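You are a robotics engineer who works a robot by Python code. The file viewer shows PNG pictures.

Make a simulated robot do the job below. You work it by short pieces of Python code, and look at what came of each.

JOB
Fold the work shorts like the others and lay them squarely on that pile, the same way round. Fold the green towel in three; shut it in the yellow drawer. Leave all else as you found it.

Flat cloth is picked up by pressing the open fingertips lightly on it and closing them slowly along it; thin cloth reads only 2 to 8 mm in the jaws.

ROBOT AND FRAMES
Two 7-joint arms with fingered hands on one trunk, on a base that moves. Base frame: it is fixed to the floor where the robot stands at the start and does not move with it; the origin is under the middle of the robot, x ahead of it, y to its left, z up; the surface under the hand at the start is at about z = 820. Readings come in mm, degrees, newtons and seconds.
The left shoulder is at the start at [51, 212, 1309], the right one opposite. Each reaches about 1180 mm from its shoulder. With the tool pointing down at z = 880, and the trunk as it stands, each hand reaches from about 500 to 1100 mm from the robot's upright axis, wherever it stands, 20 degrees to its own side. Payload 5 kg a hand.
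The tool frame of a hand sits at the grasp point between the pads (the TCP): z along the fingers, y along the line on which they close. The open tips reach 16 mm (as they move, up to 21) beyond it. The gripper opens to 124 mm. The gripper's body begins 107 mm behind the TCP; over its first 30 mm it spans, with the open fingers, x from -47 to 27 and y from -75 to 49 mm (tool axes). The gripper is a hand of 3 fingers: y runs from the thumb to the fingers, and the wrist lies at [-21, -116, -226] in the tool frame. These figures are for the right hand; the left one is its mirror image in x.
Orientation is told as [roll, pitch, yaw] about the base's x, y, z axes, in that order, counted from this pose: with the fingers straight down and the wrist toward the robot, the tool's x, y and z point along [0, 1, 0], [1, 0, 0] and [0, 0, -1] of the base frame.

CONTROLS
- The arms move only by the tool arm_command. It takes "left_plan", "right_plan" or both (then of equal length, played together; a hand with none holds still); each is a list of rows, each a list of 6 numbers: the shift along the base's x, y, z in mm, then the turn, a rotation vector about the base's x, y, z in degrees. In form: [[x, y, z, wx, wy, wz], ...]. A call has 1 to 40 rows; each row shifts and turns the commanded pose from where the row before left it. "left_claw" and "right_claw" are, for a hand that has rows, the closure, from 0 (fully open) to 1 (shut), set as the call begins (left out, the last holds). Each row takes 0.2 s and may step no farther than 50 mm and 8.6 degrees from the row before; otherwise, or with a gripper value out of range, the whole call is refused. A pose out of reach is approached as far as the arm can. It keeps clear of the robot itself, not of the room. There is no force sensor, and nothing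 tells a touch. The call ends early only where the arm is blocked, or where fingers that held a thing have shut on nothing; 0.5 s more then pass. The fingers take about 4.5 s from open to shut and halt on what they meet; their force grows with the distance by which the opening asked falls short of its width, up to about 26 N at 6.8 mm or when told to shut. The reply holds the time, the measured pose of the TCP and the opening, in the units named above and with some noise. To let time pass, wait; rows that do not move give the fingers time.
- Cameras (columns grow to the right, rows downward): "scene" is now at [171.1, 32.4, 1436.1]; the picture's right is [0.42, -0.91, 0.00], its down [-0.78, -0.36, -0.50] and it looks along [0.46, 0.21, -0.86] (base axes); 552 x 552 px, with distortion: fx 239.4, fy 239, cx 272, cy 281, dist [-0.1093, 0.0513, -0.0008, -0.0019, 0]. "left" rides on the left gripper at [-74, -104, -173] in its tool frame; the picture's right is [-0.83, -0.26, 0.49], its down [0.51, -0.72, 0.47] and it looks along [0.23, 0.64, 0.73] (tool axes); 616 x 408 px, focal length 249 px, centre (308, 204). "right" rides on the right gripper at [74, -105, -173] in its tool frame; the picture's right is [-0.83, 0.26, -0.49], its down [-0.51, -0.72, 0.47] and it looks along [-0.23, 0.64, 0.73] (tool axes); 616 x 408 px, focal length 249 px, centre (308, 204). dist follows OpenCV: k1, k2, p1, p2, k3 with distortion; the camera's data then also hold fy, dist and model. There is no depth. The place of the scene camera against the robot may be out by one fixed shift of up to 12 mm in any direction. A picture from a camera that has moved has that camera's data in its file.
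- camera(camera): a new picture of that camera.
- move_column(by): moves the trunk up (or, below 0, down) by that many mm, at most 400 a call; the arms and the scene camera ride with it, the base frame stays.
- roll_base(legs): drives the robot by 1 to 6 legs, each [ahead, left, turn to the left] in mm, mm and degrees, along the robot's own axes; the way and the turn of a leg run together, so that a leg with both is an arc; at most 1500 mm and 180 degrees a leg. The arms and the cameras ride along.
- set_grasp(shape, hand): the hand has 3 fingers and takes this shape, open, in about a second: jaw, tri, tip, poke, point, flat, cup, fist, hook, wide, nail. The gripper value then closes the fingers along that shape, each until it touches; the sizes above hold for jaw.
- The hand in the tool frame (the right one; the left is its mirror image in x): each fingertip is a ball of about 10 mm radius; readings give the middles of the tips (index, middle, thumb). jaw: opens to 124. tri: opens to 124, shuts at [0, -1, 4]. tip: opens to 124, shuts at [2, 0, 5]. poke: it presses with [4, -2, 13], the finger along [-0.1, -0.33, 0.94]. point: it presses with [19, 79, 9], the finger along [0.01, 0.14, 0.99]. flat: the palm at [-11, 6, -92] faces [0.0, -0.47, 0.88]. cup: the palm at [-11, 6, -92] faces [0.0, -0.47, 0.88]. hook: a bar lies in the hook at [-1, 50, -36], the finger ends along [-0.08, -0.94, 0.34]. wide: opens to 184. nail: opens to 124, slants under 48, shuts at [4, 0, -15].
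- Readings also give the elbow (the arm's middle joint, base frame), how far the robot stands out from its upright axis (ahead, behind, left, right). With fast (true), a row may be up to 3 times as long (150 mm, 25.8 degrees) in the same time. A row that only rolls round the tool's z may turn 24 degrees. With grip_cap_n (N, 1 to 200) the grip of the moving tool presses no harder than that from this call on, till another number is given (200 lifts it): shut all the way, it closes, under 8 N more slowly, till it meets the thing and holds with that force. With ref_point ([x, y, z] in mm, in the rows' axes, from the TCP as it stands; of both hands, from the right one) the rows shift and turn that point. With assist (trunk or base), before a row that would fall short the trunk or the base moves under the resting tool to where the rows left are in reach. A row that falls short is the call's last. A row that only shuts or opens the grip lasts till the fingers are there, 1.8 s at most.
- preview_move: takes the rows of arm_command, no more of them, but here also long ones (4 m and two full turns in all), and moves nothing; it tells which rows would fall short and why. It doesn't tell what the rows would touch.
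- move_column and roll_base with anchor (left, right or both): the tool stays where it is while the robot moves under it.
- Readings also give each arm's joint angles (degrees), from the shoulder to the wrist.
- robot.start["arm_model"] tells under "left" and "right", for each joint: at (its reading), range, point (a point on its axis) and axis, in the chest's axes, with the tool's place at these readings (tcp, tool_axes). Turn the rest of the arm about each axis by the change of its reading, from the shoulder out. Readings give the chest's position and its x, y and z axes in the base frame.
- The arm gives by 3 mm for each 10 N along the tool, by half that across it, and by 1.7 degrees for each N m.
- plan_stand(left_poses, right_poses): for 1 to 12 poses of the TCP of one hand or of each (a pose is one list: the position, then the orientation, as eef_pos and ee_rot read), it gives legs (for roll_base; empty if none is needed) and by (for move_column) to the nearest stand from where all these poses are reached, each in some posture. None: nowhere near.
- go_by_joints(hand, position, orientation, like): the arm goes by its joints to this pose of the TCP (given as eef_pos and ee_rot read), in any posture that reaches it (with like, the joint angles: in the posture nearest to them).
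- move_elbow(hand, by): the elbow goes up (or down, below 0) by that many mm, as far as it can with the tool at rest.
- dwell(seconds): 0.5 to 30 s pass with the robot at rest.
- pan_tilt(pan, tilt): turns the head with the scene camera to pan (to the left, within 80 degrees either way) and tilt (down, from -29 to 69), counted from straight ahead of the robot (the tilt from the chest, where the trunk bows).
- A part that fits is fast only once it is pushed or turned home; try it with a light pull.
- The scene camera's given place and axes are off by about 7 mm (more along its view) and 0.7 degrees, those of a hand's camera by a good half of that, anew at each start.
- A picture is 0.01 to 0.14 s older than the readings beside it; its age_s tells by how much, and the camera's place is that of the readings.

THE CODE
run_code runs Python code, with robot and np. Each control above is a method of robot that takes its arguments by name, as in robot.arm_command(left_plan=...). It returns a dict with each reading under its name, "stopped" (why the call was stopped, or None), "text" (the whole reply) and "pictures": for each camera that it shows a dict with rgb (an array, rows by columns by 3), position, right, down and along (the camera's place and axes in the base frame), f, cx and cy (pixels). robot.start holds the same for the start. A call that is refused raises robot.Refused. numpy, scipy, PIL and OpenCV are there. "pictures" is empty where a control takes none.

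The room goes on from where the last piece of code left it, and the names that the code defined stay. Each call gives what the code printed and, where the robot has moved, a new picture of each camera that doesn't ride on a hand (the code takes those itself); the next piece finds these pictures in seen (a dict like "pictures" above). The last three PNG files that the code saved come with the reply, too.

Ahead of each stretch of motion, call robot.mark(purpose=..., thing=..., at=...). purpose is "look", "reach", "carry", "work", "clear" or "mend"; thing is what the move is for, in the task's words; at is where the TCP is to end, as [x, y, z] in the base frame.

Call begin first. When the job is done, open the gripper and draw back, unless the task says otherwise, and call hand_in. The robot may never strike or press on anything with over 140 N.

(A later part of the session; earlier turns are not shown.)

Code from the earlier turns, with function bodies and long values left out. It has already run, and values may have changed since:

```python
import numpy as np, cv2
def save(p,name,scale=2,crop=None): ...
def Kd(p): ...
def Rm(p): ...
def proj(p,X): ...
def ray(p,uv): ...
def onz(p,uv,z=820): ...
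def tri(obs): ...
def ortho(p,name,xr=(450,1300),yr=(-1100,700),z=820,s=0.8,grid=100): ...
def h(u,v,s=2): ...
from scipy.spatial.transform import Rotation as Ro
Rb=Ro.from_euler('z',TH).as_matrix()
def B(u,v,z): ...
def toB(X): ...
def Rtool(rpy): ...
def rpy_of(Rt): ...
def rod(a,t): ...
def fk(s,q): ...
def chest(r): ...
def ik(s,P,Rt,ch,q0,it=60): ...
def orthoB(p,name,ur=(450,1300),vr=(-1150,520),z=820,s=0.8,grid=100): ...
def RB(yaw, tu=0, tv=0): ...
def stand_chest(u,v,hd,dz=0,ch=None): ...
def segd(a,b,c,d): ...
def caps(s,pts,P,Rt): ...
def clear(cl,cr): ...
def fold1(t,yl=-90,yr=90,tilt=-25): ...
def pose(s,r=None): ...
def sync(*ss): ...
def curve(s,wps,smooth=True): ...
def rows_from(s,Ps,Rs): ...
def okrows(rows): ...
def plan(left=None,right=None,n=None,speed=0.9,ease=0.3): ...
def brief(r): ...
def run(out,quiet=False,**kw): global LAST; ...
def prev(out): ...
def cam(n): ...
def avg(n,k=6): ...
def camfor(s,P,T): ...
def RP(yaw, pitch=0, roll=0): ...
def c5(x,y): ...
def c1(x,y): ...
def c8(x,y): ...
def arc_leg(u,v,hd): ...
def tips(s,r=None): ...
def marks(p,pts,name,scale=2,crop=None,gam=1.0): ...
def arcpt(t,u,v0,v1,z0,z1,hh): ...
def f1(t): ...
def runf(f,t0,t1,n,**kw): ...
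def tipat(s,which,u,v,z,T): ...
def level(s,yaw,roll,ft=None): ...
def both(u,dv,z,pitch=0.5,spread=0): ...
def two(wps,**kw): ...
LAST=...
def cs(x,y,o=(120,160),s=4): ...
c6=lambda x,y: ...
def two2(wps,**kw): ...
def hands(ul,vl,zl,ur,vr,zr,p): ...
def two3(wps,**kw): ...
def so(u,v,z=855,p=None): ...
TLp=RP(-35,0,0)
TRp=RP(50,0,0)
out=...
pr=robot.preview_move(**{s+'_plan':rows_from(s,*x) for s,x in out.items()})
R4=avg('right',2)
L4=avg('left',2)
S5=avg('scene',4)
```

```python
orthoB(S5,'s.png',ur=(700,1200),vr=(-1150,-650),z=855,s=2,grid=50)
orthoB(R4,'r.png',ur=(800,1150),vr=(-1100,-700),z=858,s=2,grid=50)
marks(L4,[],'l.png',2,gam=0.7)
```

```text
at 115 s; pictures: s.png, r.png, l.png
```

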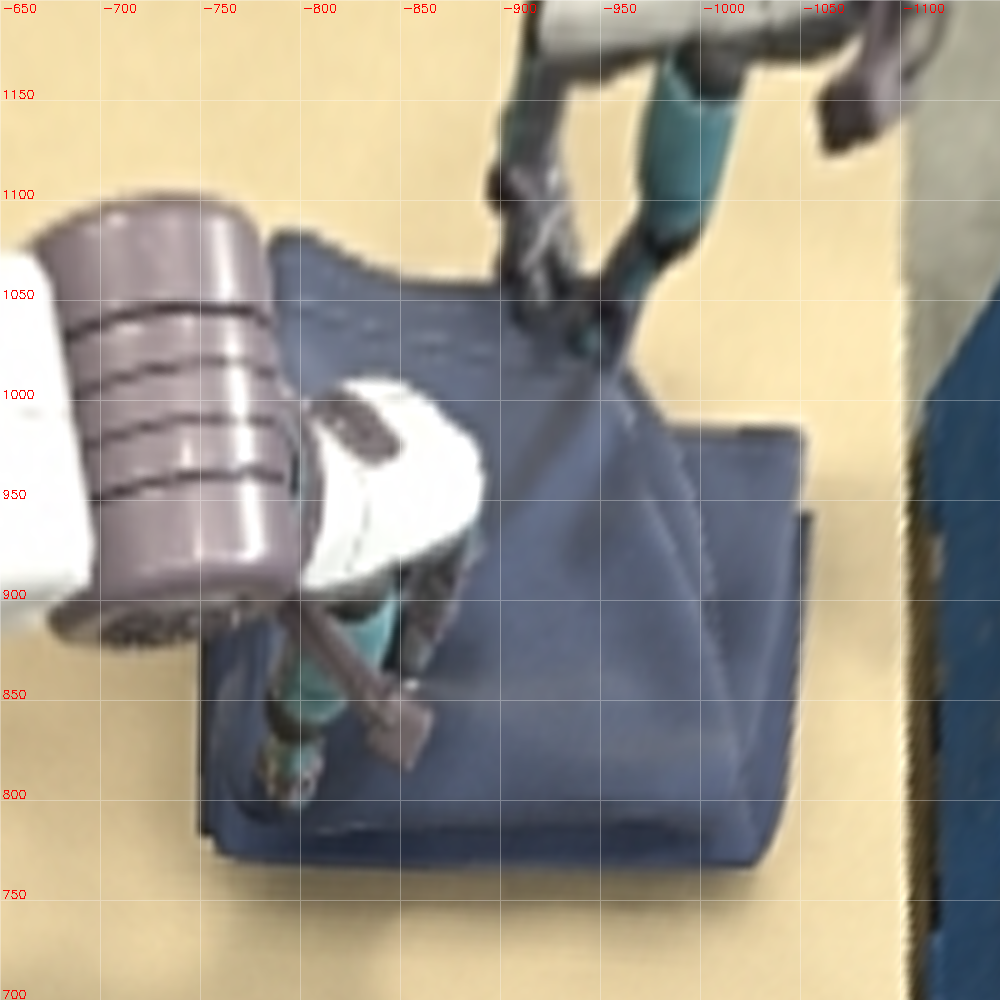

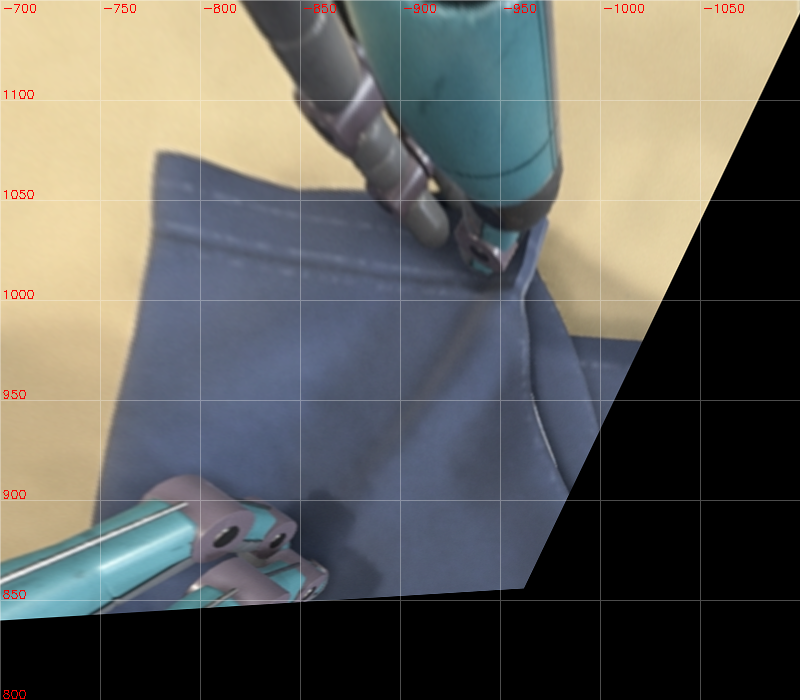

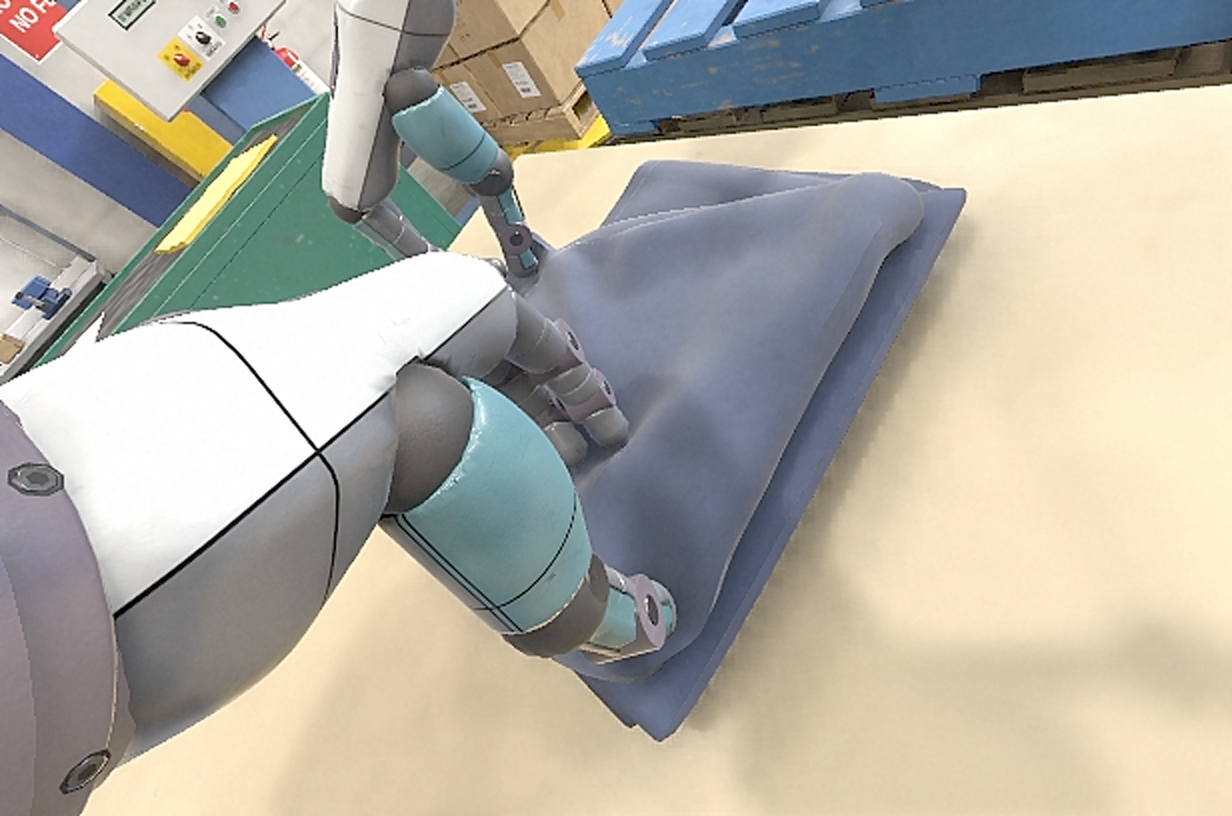

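```python
robot.mark(purpose="mend",thing="work shorts",at=list(B(1032,-895,865)))
r=run(plan(right=[(B(1034,-896,864.5),TRp)],n=5))
R4=avg('right',2);L4=avg('left',2);S5=avg('scene',4)
orthoB(S5,'s.png',ur=(700,1200),vr=(-1150,-650),z=855,s=2,grid=50)
orthoB(R4,'r.png',ur=(800,1150),vr=(-1100,-700),z=858,s=2,grid=50);marks(R4,[],'r2.png',2,gam=0.7)
```

```text
t 116.6 stopped None
  left uvz [ 841.2 -818.2  874.7] dev [-0.8 -3.2  3.7] rot [  0.2  -0.8 -35.1] w 56.5 q [97.8, 9.3, -104.0, 103.4, 45.8, -49.4, 49.5] elb [ 586. -337. 1202.]
  right uvz [1033.7 -899.7  868.5] dev [-0.3 -3.7  4. ] rot [ 0.1  0.2 49.9] w 1.9 q [82.2, 75.6, -83.7, 100.5, 76.9, -34.4, 3.8] elb [  694. -1308.  1243.]
["right joints allow a turn about the tool's z of: [160.0, -170.0]"]
at 117 s; pictures: scene, s.png, r.png, r2.png
```

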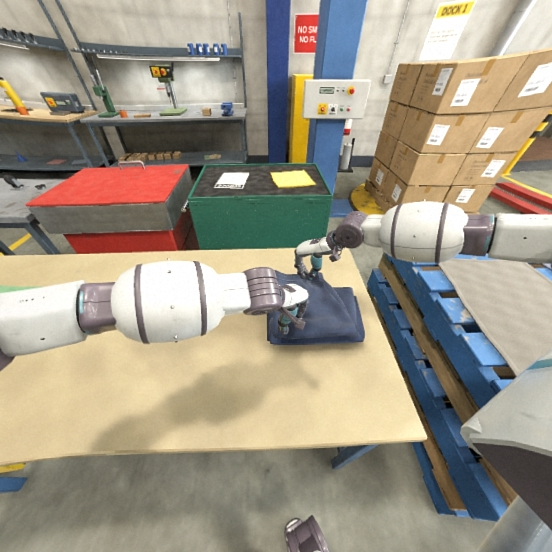

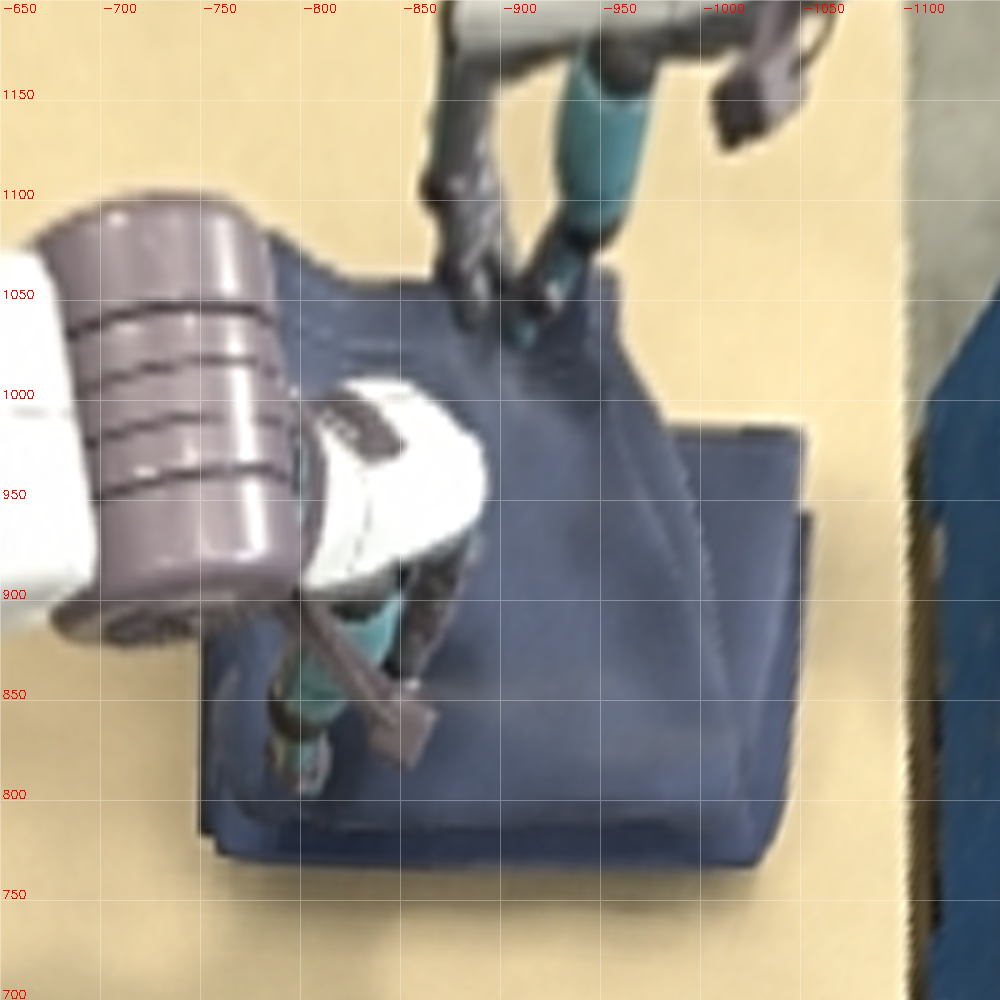

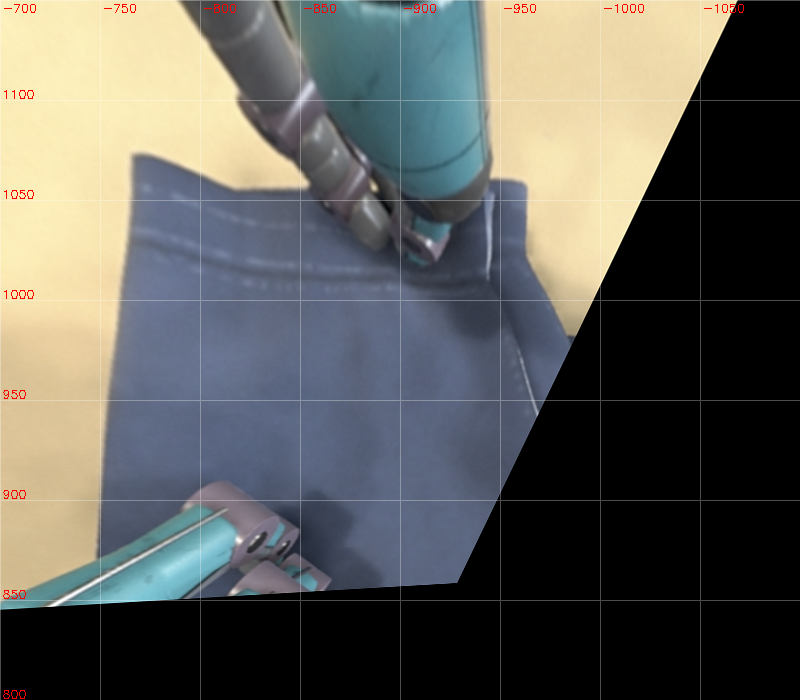

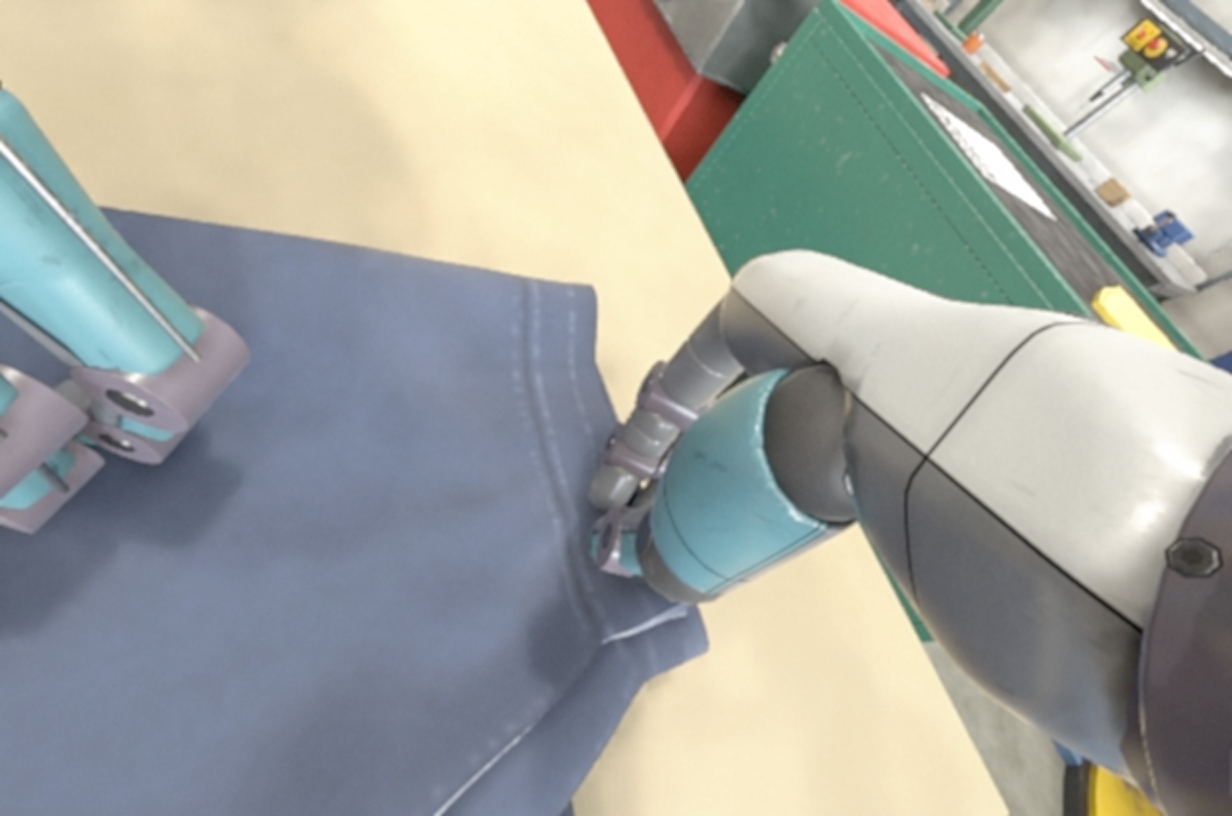

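```python
def rel_ready(su,sv,hd,P,T):
    x,y,h0=LAST['robot x, y, heading'];Rn=Ro.from_euler('z',h0,degrees=True).as_matrix();Rs=Rb@Ro.from_euler('z',hd,degrees=True).as_matrix()
    return np.array([x,y,0])+Rn@Rs.T@(P-B(su,sv,0)),Rn@Rs.T@T
T1=(110,259,0)
wl=rel_ready(*T1,B(610,374,915),RP(0));wr=rel_ready(*T1,B(610,144,915),RP(0))
out=plan(left=[(B(840,-813,900),TLp),(B(790,-730,930),RP(-20)),wl],right=[(B(1034,-897,895),TRp),(B(950,-850,935),RP(43)),wr],n=15)
pr=robot.preview_move(**{s+'_plan':rows_from(s,*x) for s,x in out.items()});print(pr['text'])
if 'fall short' not in pr['text']:
    robot.mark(purpose="clear",thing="work shorts",at=list(wr[0]))
    r=run(out,left_claw=0.72,right_claw=0.72)
    R4=avg('right',2);L4=avg('left',2);S5=avg('scene',6)
    orthoB(S5,'s.png',ur=(700,1200),vr=(-1150,-650),z=855,s=2,grid=50);marks(L4,[],'l.png',2,gam=0.7);marks(S5,[],'s2.png',8,(250,250,380,360),gam=0.7)
```

```text
every row is in reach
left fingertips at the last pose, as now bent (base frame): [[741.0, -335.0, 910.0], [728.0, -316.0, 911.0], [676.0, -373.0, 912.0]]
right fingertips at the last pose, as now bent (base frame): [[843.0, -526.0, 912.0], [857.0, -544.0, 911.0], [832.0, -545.0, 912.0]]
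t 121.1 stopped stopped in row 5 (left hand): the held thing left the tool; the commanded pose is now the measured one
  left uvz [ 800.8 -751.6  928.3] dev [ 168.3 -281.2   13.3] rot [  0.2  -0.4 -22.9] w 34.9 q [100.3, 18.0, -101.0, 116.4, 42.3, -60.9, 62.5] elb [ 548. -276. 1226.]
  right uvz [ 978.9 -870.   931. ] dev [ 246.1 -192.7   16. ] rot [ 0.1 -0.1 44.6] w 33.4 q [83.8, 79.4, -80.5, 114.3, 63.7, -42.4, 25.1] elb [  677. -1327.  1261.]
["left joints allow a turn about the tool's z of: [200.0, -120.0]", "right joints allow a turn about the tool's z of: [140.0, -190.0]", 'stopped in row 5 (left hand): the held thing left the tool; the commanded pose is now the measured one']
at 121 s; pictures: scene, s.png, l.png, s2.png
```

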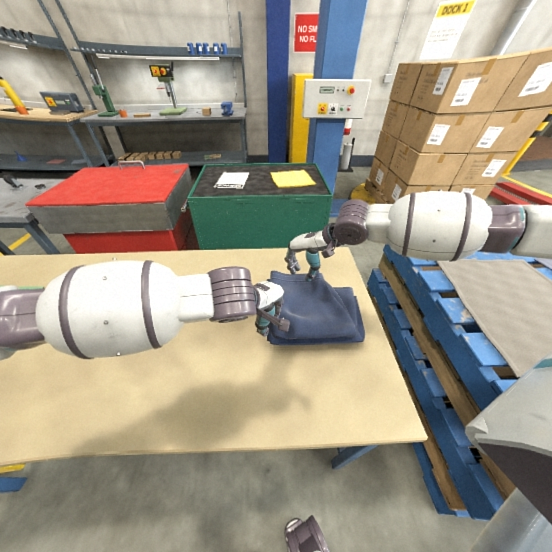

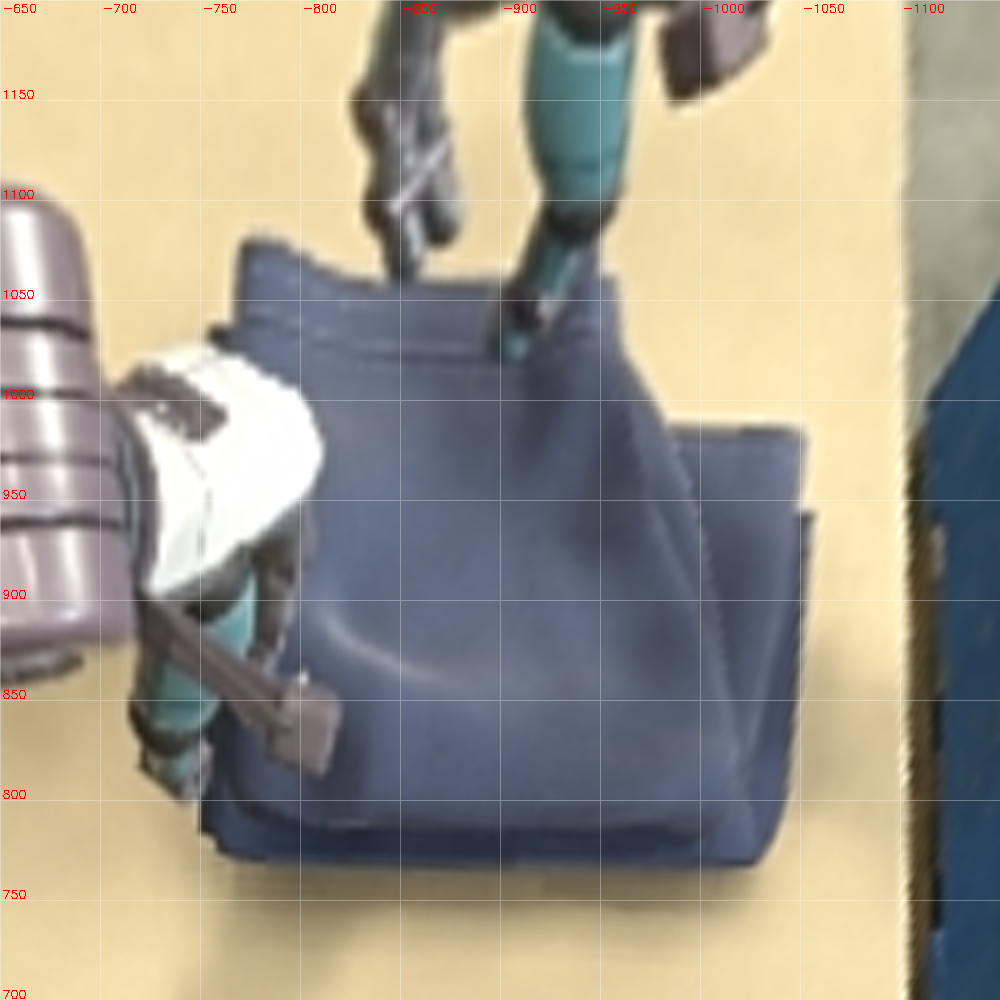

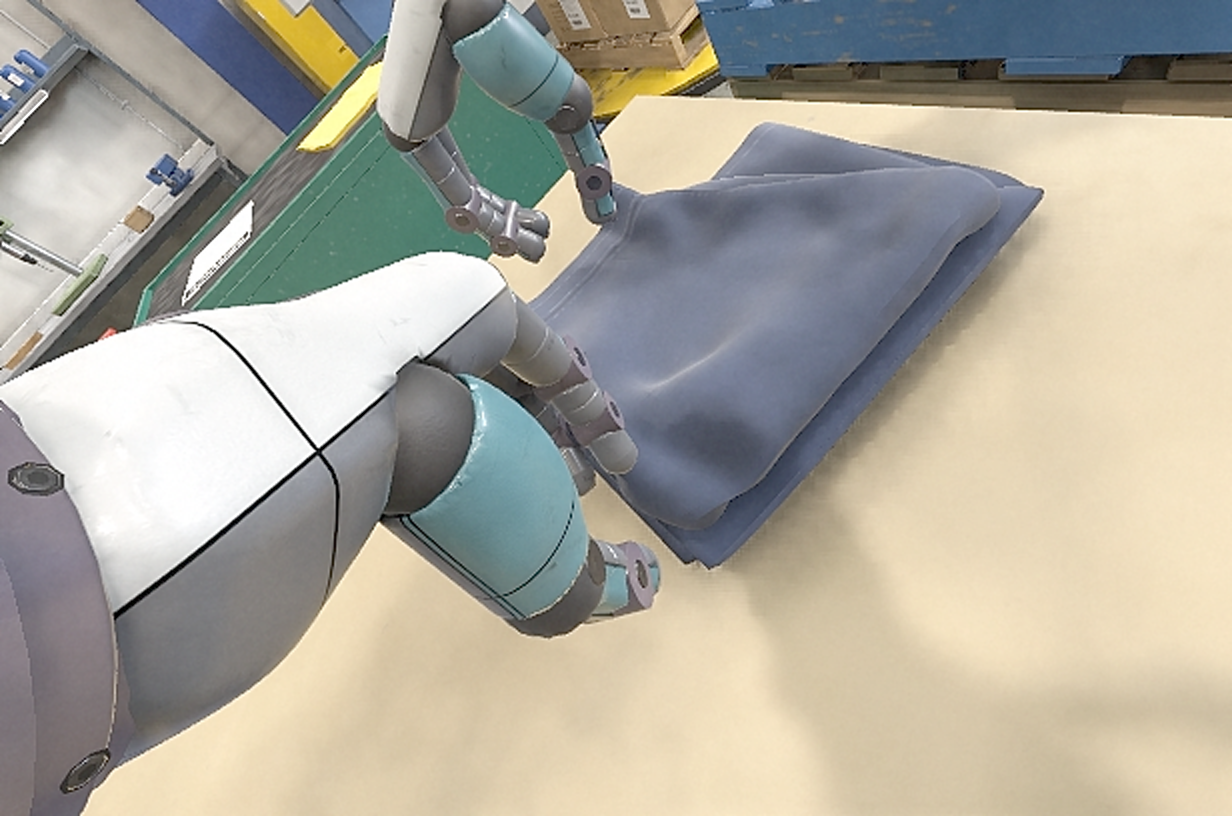

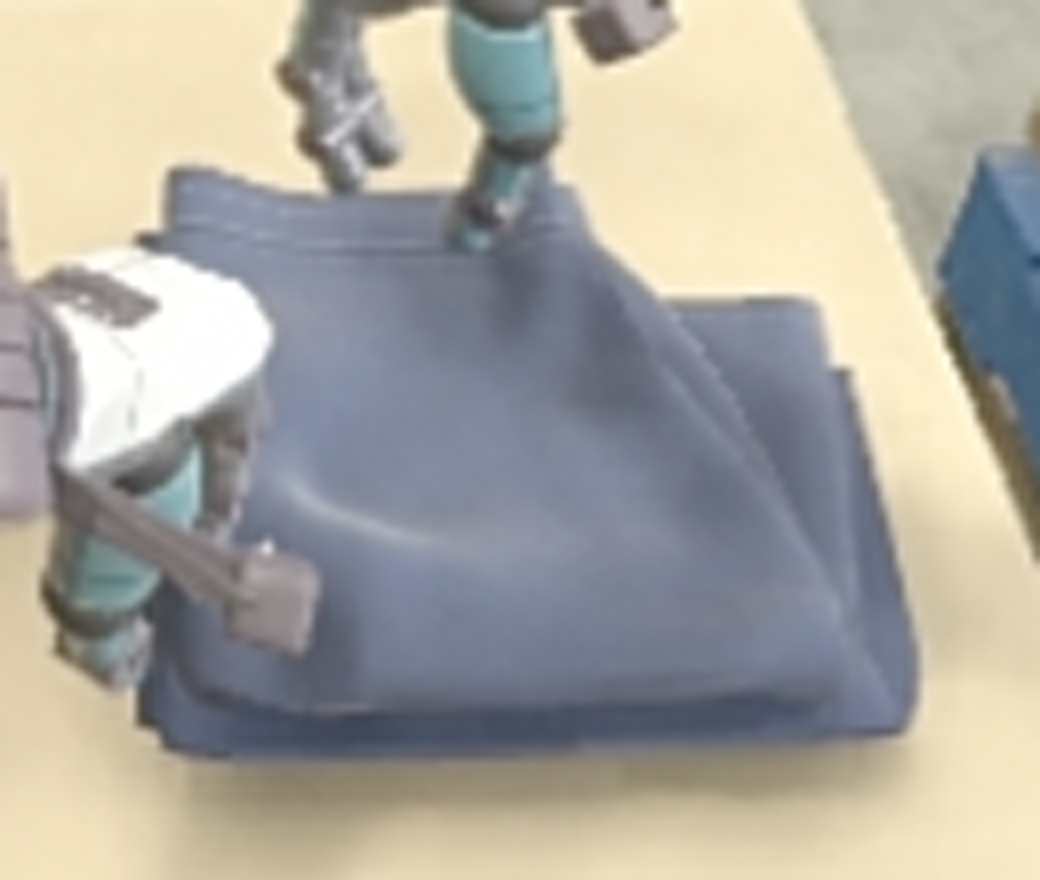

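```python
sync()
_run=run
def run(out,**kw):
    r=_run(out,**kw)
    if r['stopped']: sync(*out.keys())
    return r
out=plan(left=[wl],right=[wr],n=10)
r=run(out)
R4=avg('right',2);L4=avg('left',2);S5=avg('scene',6)
orthoB(S5,'s.png',ur=(700,1200),vr=(-1150,-650),z=855,s=2,grid=50);marks(S5,[],'s2.png',8,(250,250,380,360),gam=0.7);marks(L4,[],'l.png',2,gam=0.7)
```

```text
t 124.3 stopped None
  left uvz [ 632.  -469.6  915.7] dev [-0.5  0.8  0.7] rot [ 0.2 -0.2 26.1] w 34.9 q [93.4, 52.8, -101.8, 140.3, 27.0, -84.3, 94.9] elb [ 301. -124. 1215.]
  right uvz [ 730.3 -675.5  915.8] dev [-2.5  1.9  0.8] rot [ 0.1 -0.1 25.9] w 33.4 q [75.6, 52.9, -82.5, 140.4, 24.7, -89.4, 84.9] elb [  768. -1168.  1138.]
["left joints allow a turn about the tool's z of: [270.0, -70.0]", "right joints allow a turn about the tool's z of: [30.0, -270.0]"]
at 124 s; pictures: scene, s.png, s2.png, l.png
```

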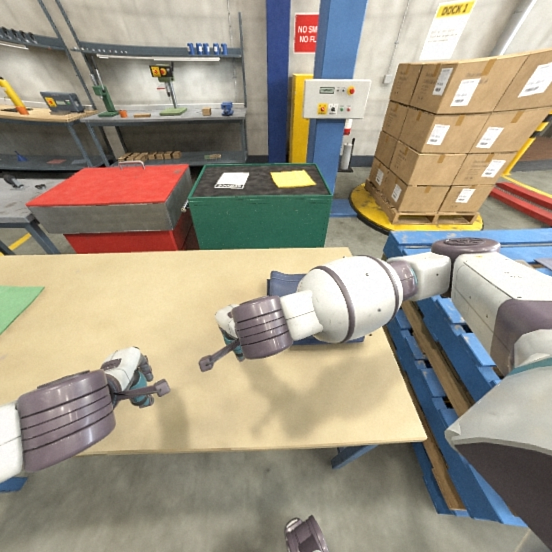

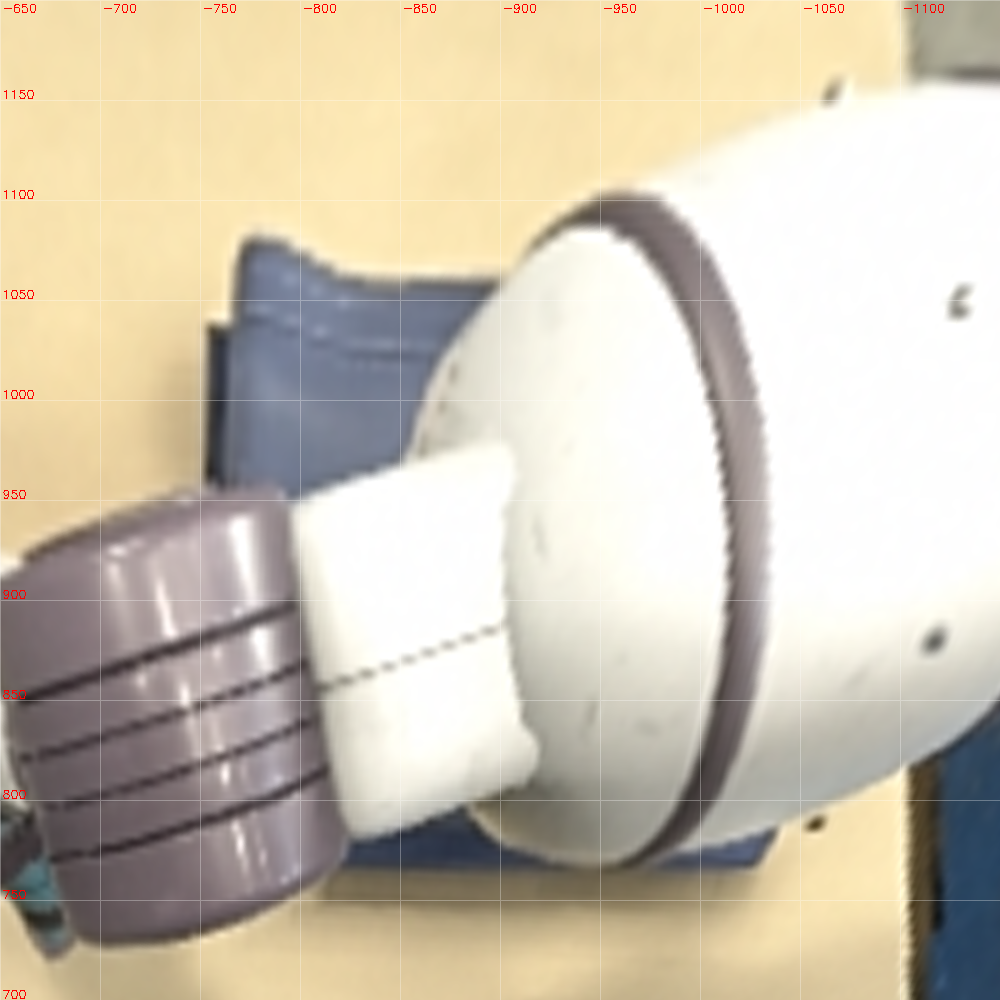

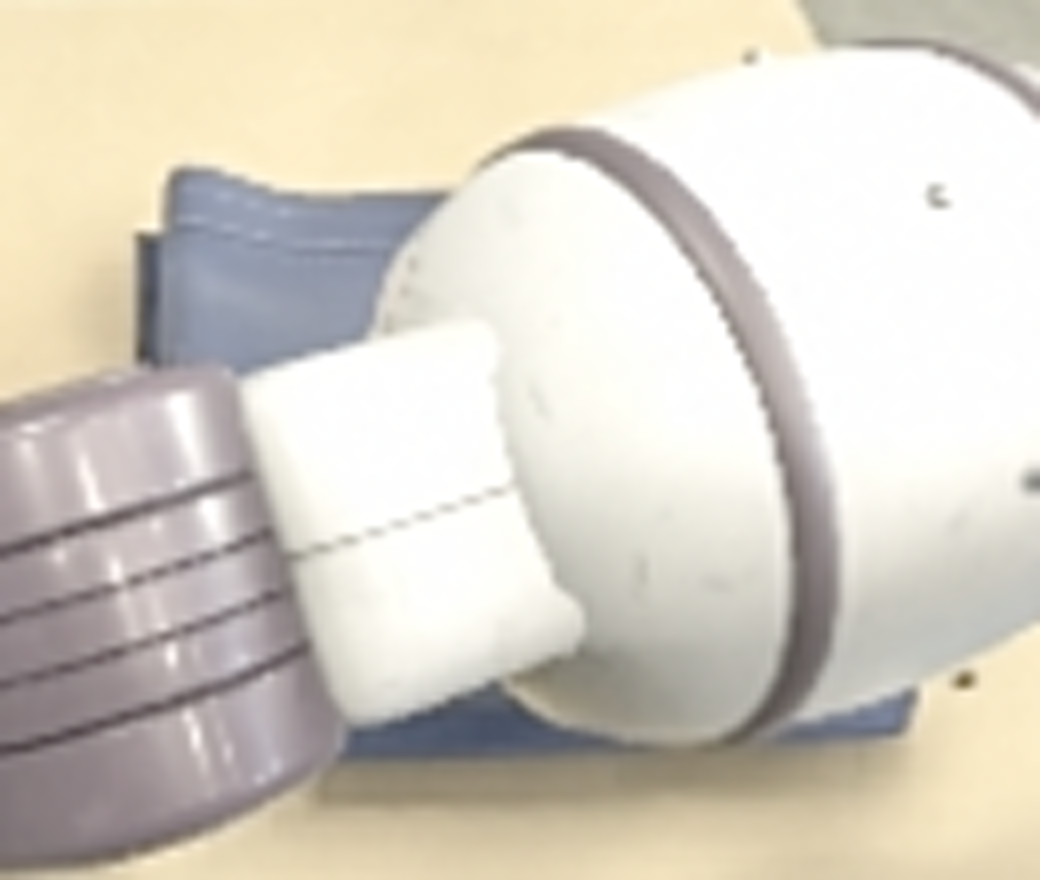

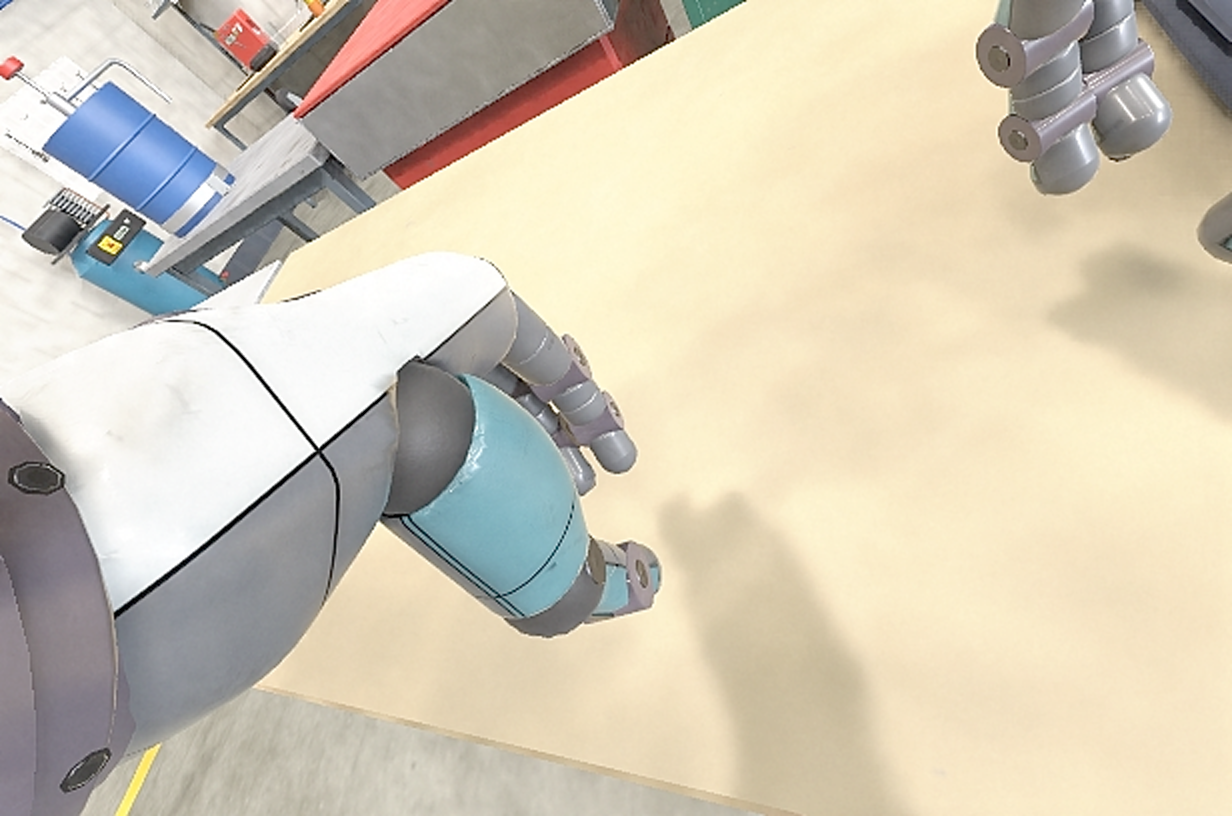

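```python
robot.mark(purpose="reach",thing="green towel",at=list(B(610,144,915)))
leg=arc_leg(*T1);print(leg)
r=robot.roll_base(legs=[leg]);LAST=r;sync();brief(r);x,y,h0=r['robot x, y, heading'];print(toB([x,y,0]),h0-10.35)
S8=avg('scene',4)
r=robot.pan_tilt(pan=0,tilt=55);LAST=r
R4=avg('right',3);L4=avg('left',3);S5=avg('scene',4)
for p,n in((S5,'s.png'),(L4,'l.png'),(R4,'r.png')):orthoB(p,n,ur=(480,1120),vr=(0,520),z=823,s=1.5,grid=50)
```

```text
[116.39949491132909, 1060.5977303330874, -25.85]
t 133.9 stopped None
  left uvz [590.5 388.1 915.9] dev [0. 0. 0.] rot [ 0.2 -0.2  1.7] w 34.9 q [93.4, 52.9, -101.8, 140.4, 27.0, -84.2, 94.8] elb [ 431.  839. 1215.]
  right uvz [595.6 159.1 915.8] dev [0. 0. 0.] rot [ 0.  -0.1  1.6] w 33.4 q [75.6, 53.0, -82.5, 140.4, 24.7, -89.4, 84.9] elb [ 426. -305. 1138.]
[ 93.7 258.1   0. ] 2.0500000000000007
at 135 s; pictures: scene, s.png, l.png, r.png
```

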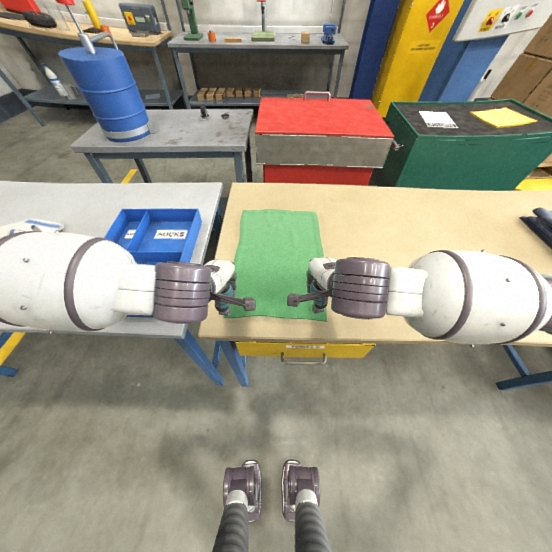

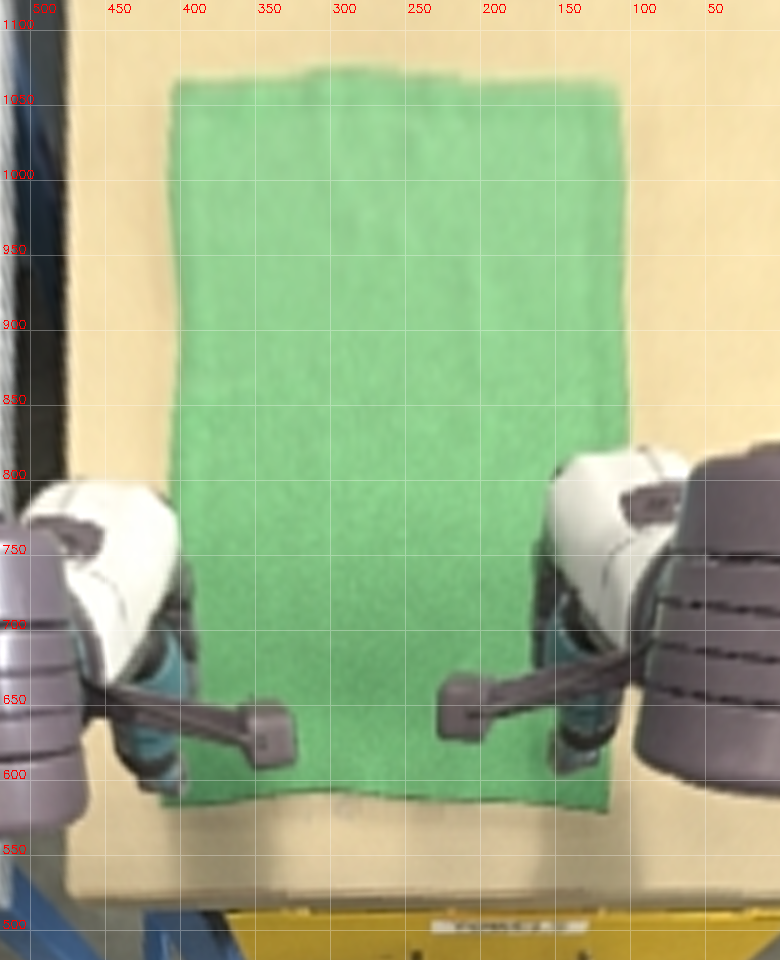

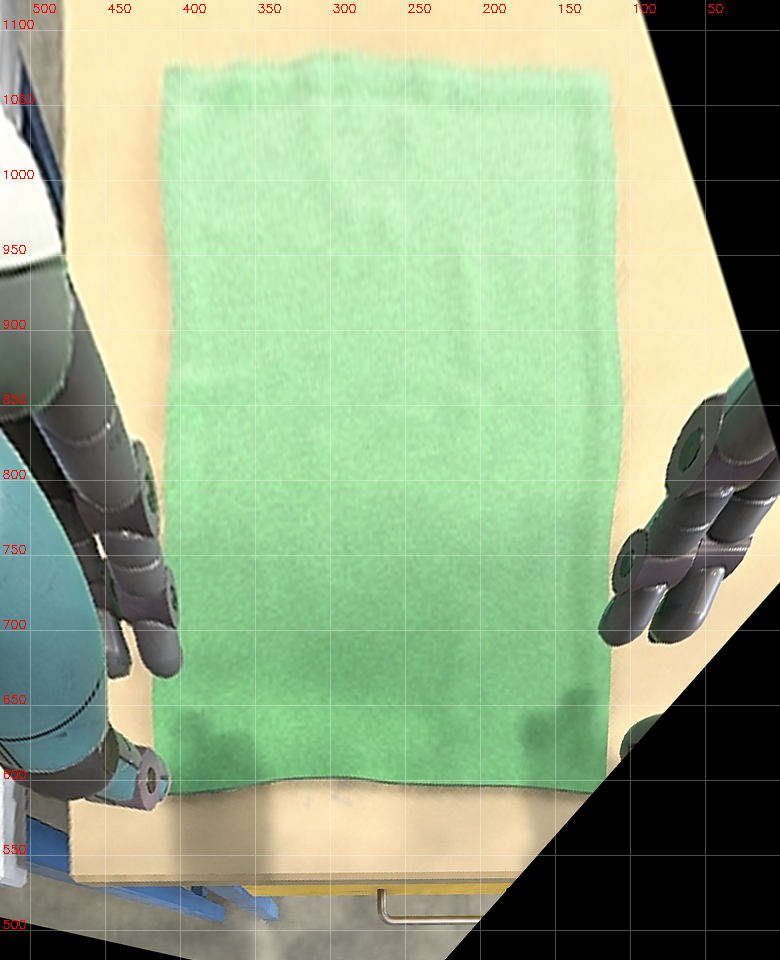

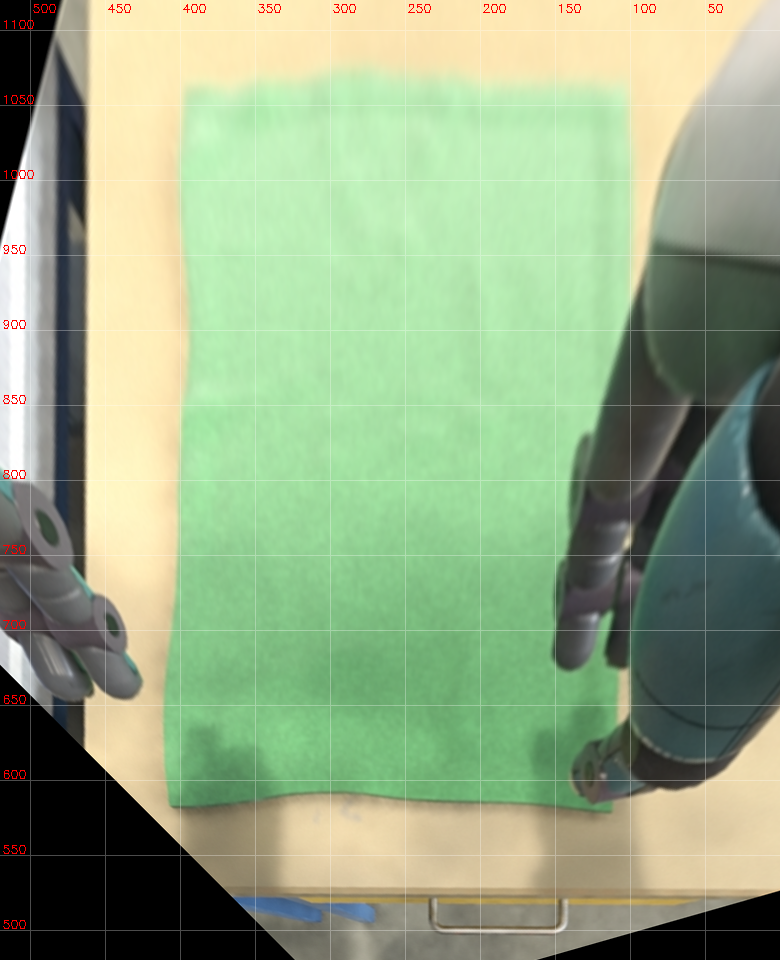

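```python
TV=RP(0,-1,0)
out=plan(left=[(B(613,379,865),TV),(B(615,378,836),TV)],right=[(B(603,151,865),TV),(B(604,150,833),TV)],n=6)
r=run(out)
print(toB(tips('left')),toB(tips('right')),r['left_fingertips'],r['right_fingertips'])
R4=avg('right',3);L4=avg('left',2)
marks(R4,[],'r.png',5,(200,170,400,350));marks(L4,[],'l.png',5,(230,170,430,350))
```

```text
t 136.7 stopped None
  left uvz [615.2 378.1 837.3] dev [0.2 0.1 1.3] rot [0.2 0.7 0.1] w 35.0 q [88.0, 49.6, -104.5, 131.2, 21.1, -77.2, 94.0] elb [ 439.  822. 1181.]
  right uvz [604.5 149.9 835. ] dev [ 0.5 -0.1  2. ] rot [-0.1  0.6 -0. ] w 33.8 q [69.9, 52.5, -86.1, 133.4, 17.2, -83.0, 86.3] elb [ 408. -303. 1110.]
["left joints allow a turn about the tool's z of: [70.0, -80.0]", "right joints allow a turn about the tool's z of: [40.0, -270.0]"]
[[641.6 370.7 832.3]
 [641.8 392.9 832.2]
 [587.5 378.4 835.1]] [[631.5 157.5 829.6]
 [632.  134.6 830.8]
 [575.4 150.3 831.4]] [[-7.5, 26.4, 4.7], [14.7, 26.6, 4.8], [0.3, -27.7, 2.5]] [[7.6, 27.1, 5.1], [-15.3, 27.6, 3.9], [0.3, -29.0, 3.9]]
at 137 s; pictures: scene, r.png, l.png
```

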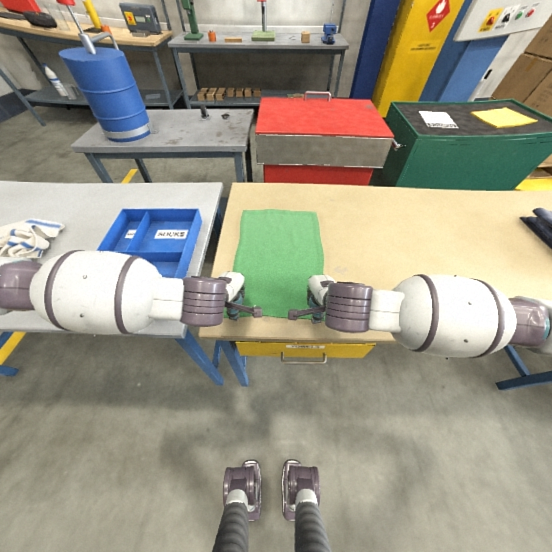

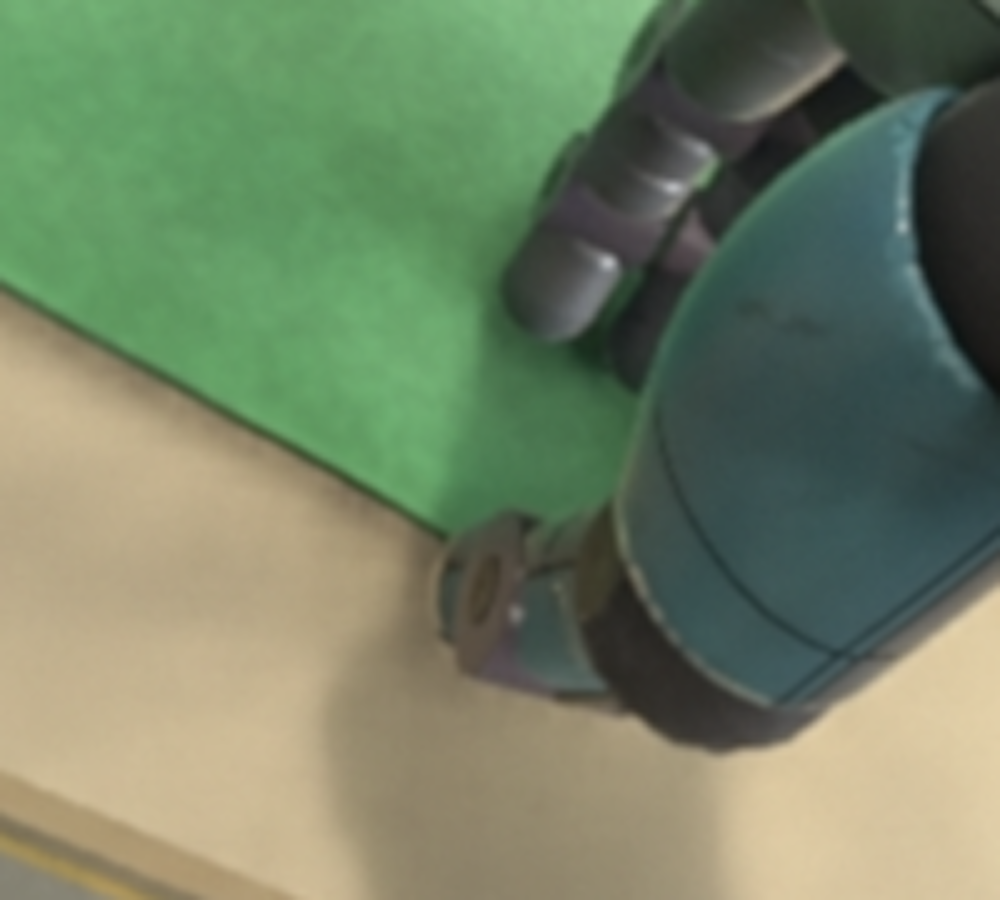

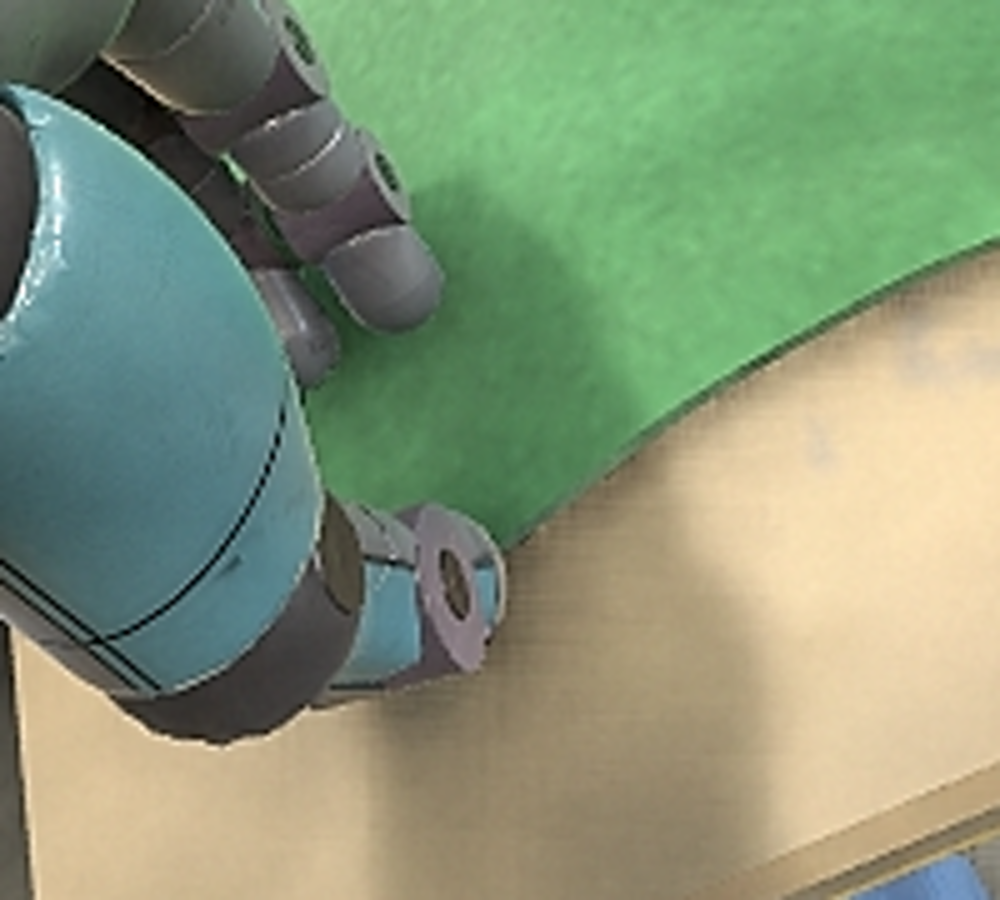

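```python
robot.mark(purpose="work",thing="green towel",at=list(B(832,150,848)))
TL1=RP(0,2,0);TR1=RP(0,1,0)
r=run(plan(left=[(B(615,378,834),TL1)],right=[(B(604,150,831.5),TR1)],n=1),quiet=True)
r=run(plan(left=[(B(625,378,834.5),TL1)],right=[(B(614,150,832),TR1)],n=8,ease=0),left_claw=1,right_claw=1)
print(r['left_fingertips'],r['right_fingertips'])
R4=avg('right',3);L4=avg('left',2)
marks(L4,[],'l0.png',4,(230,130,530,350))
def g1(t):
    return ((arcpt(t,378,0,0,0,0,0)*0+B(625+(840-625)*(1-np.cos(np.pi*t))/2,378,834.5+16*t+100*np.sin(np.pi*t)),RP(0,2-12*t,0)),
            (B(614+(830-614)*(1-np.cos(np.pi*t))/2,150,832+16*t+100*np.sin(np.pi*t)),RP(0,1-11*t,0)))
r=runf(g1,0,0.25,5)
R4=avg('right',3);L4=avg('left',2)
marks(R4,[],'r.png',2);marks(L4,[],'l.png',2)
```

```text
t 139.3 stopped None
  left uvz [624.5 377.4 837.3] dev [-0.5 -0.6  2.8] rot [ 0.2 -2.   0.1] w 0.0 q [87.2, 49.5, -104.3, 130.9, 17.7, -77.4, 94.6] elb [ 437.  821. 1175.]
  right uvz [613.9 150.4 834.7] dev [-0.1  0.4  2.7] rot [ 0.1 -1.1 -0. ] w 0.0 q [69.5, 52.5, -85.8, 132.8, 15.2, -82.2, 86.3] elb [ 407. -303. 1108.]
["left joints allow a turn about the tool's z of: [70.0, -80.0]", "right joints allow a turn about the tool's z of: [40.0, -270.0]"]
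[[-9.7, 2.9, 5.5], [15.7, 1.6, 4.1], [0.4, -14.9, 5.0]] [[9.2, 8.5, 4.7], [-16.2, 7.6, 4.0], [0.6, -12.2, 3.2]]
t 141.2 stopped None
  left uvz [656.4 377.4 909.8] dev [-0.1 -0.6  0.6] rot [-0.3  1.1 -0. ] w 0.0 q [95.1, 50.1, -99.9, 131.1, 32.4, -77.4, 89.1] elb [ 451.  824. 1222.]
  right uvz [645.9 150.3 907.3] dev [0.3 0.3 0.6] rot [ 0.1  1.8 -0.1] w 0.0 q [77.2, 52.4, -80.9, 133.3, 29.4, -85.4, 82.0] elb [ 434. -302. 1145.]
["left joints allow a turn about the tool's z of: [250.0, -80.0]", "right joints allow a turn about the tool's z of: [80.0, -250.0]"]
at 141 s; pictures: scene, l0.png, r.png, l.png
```

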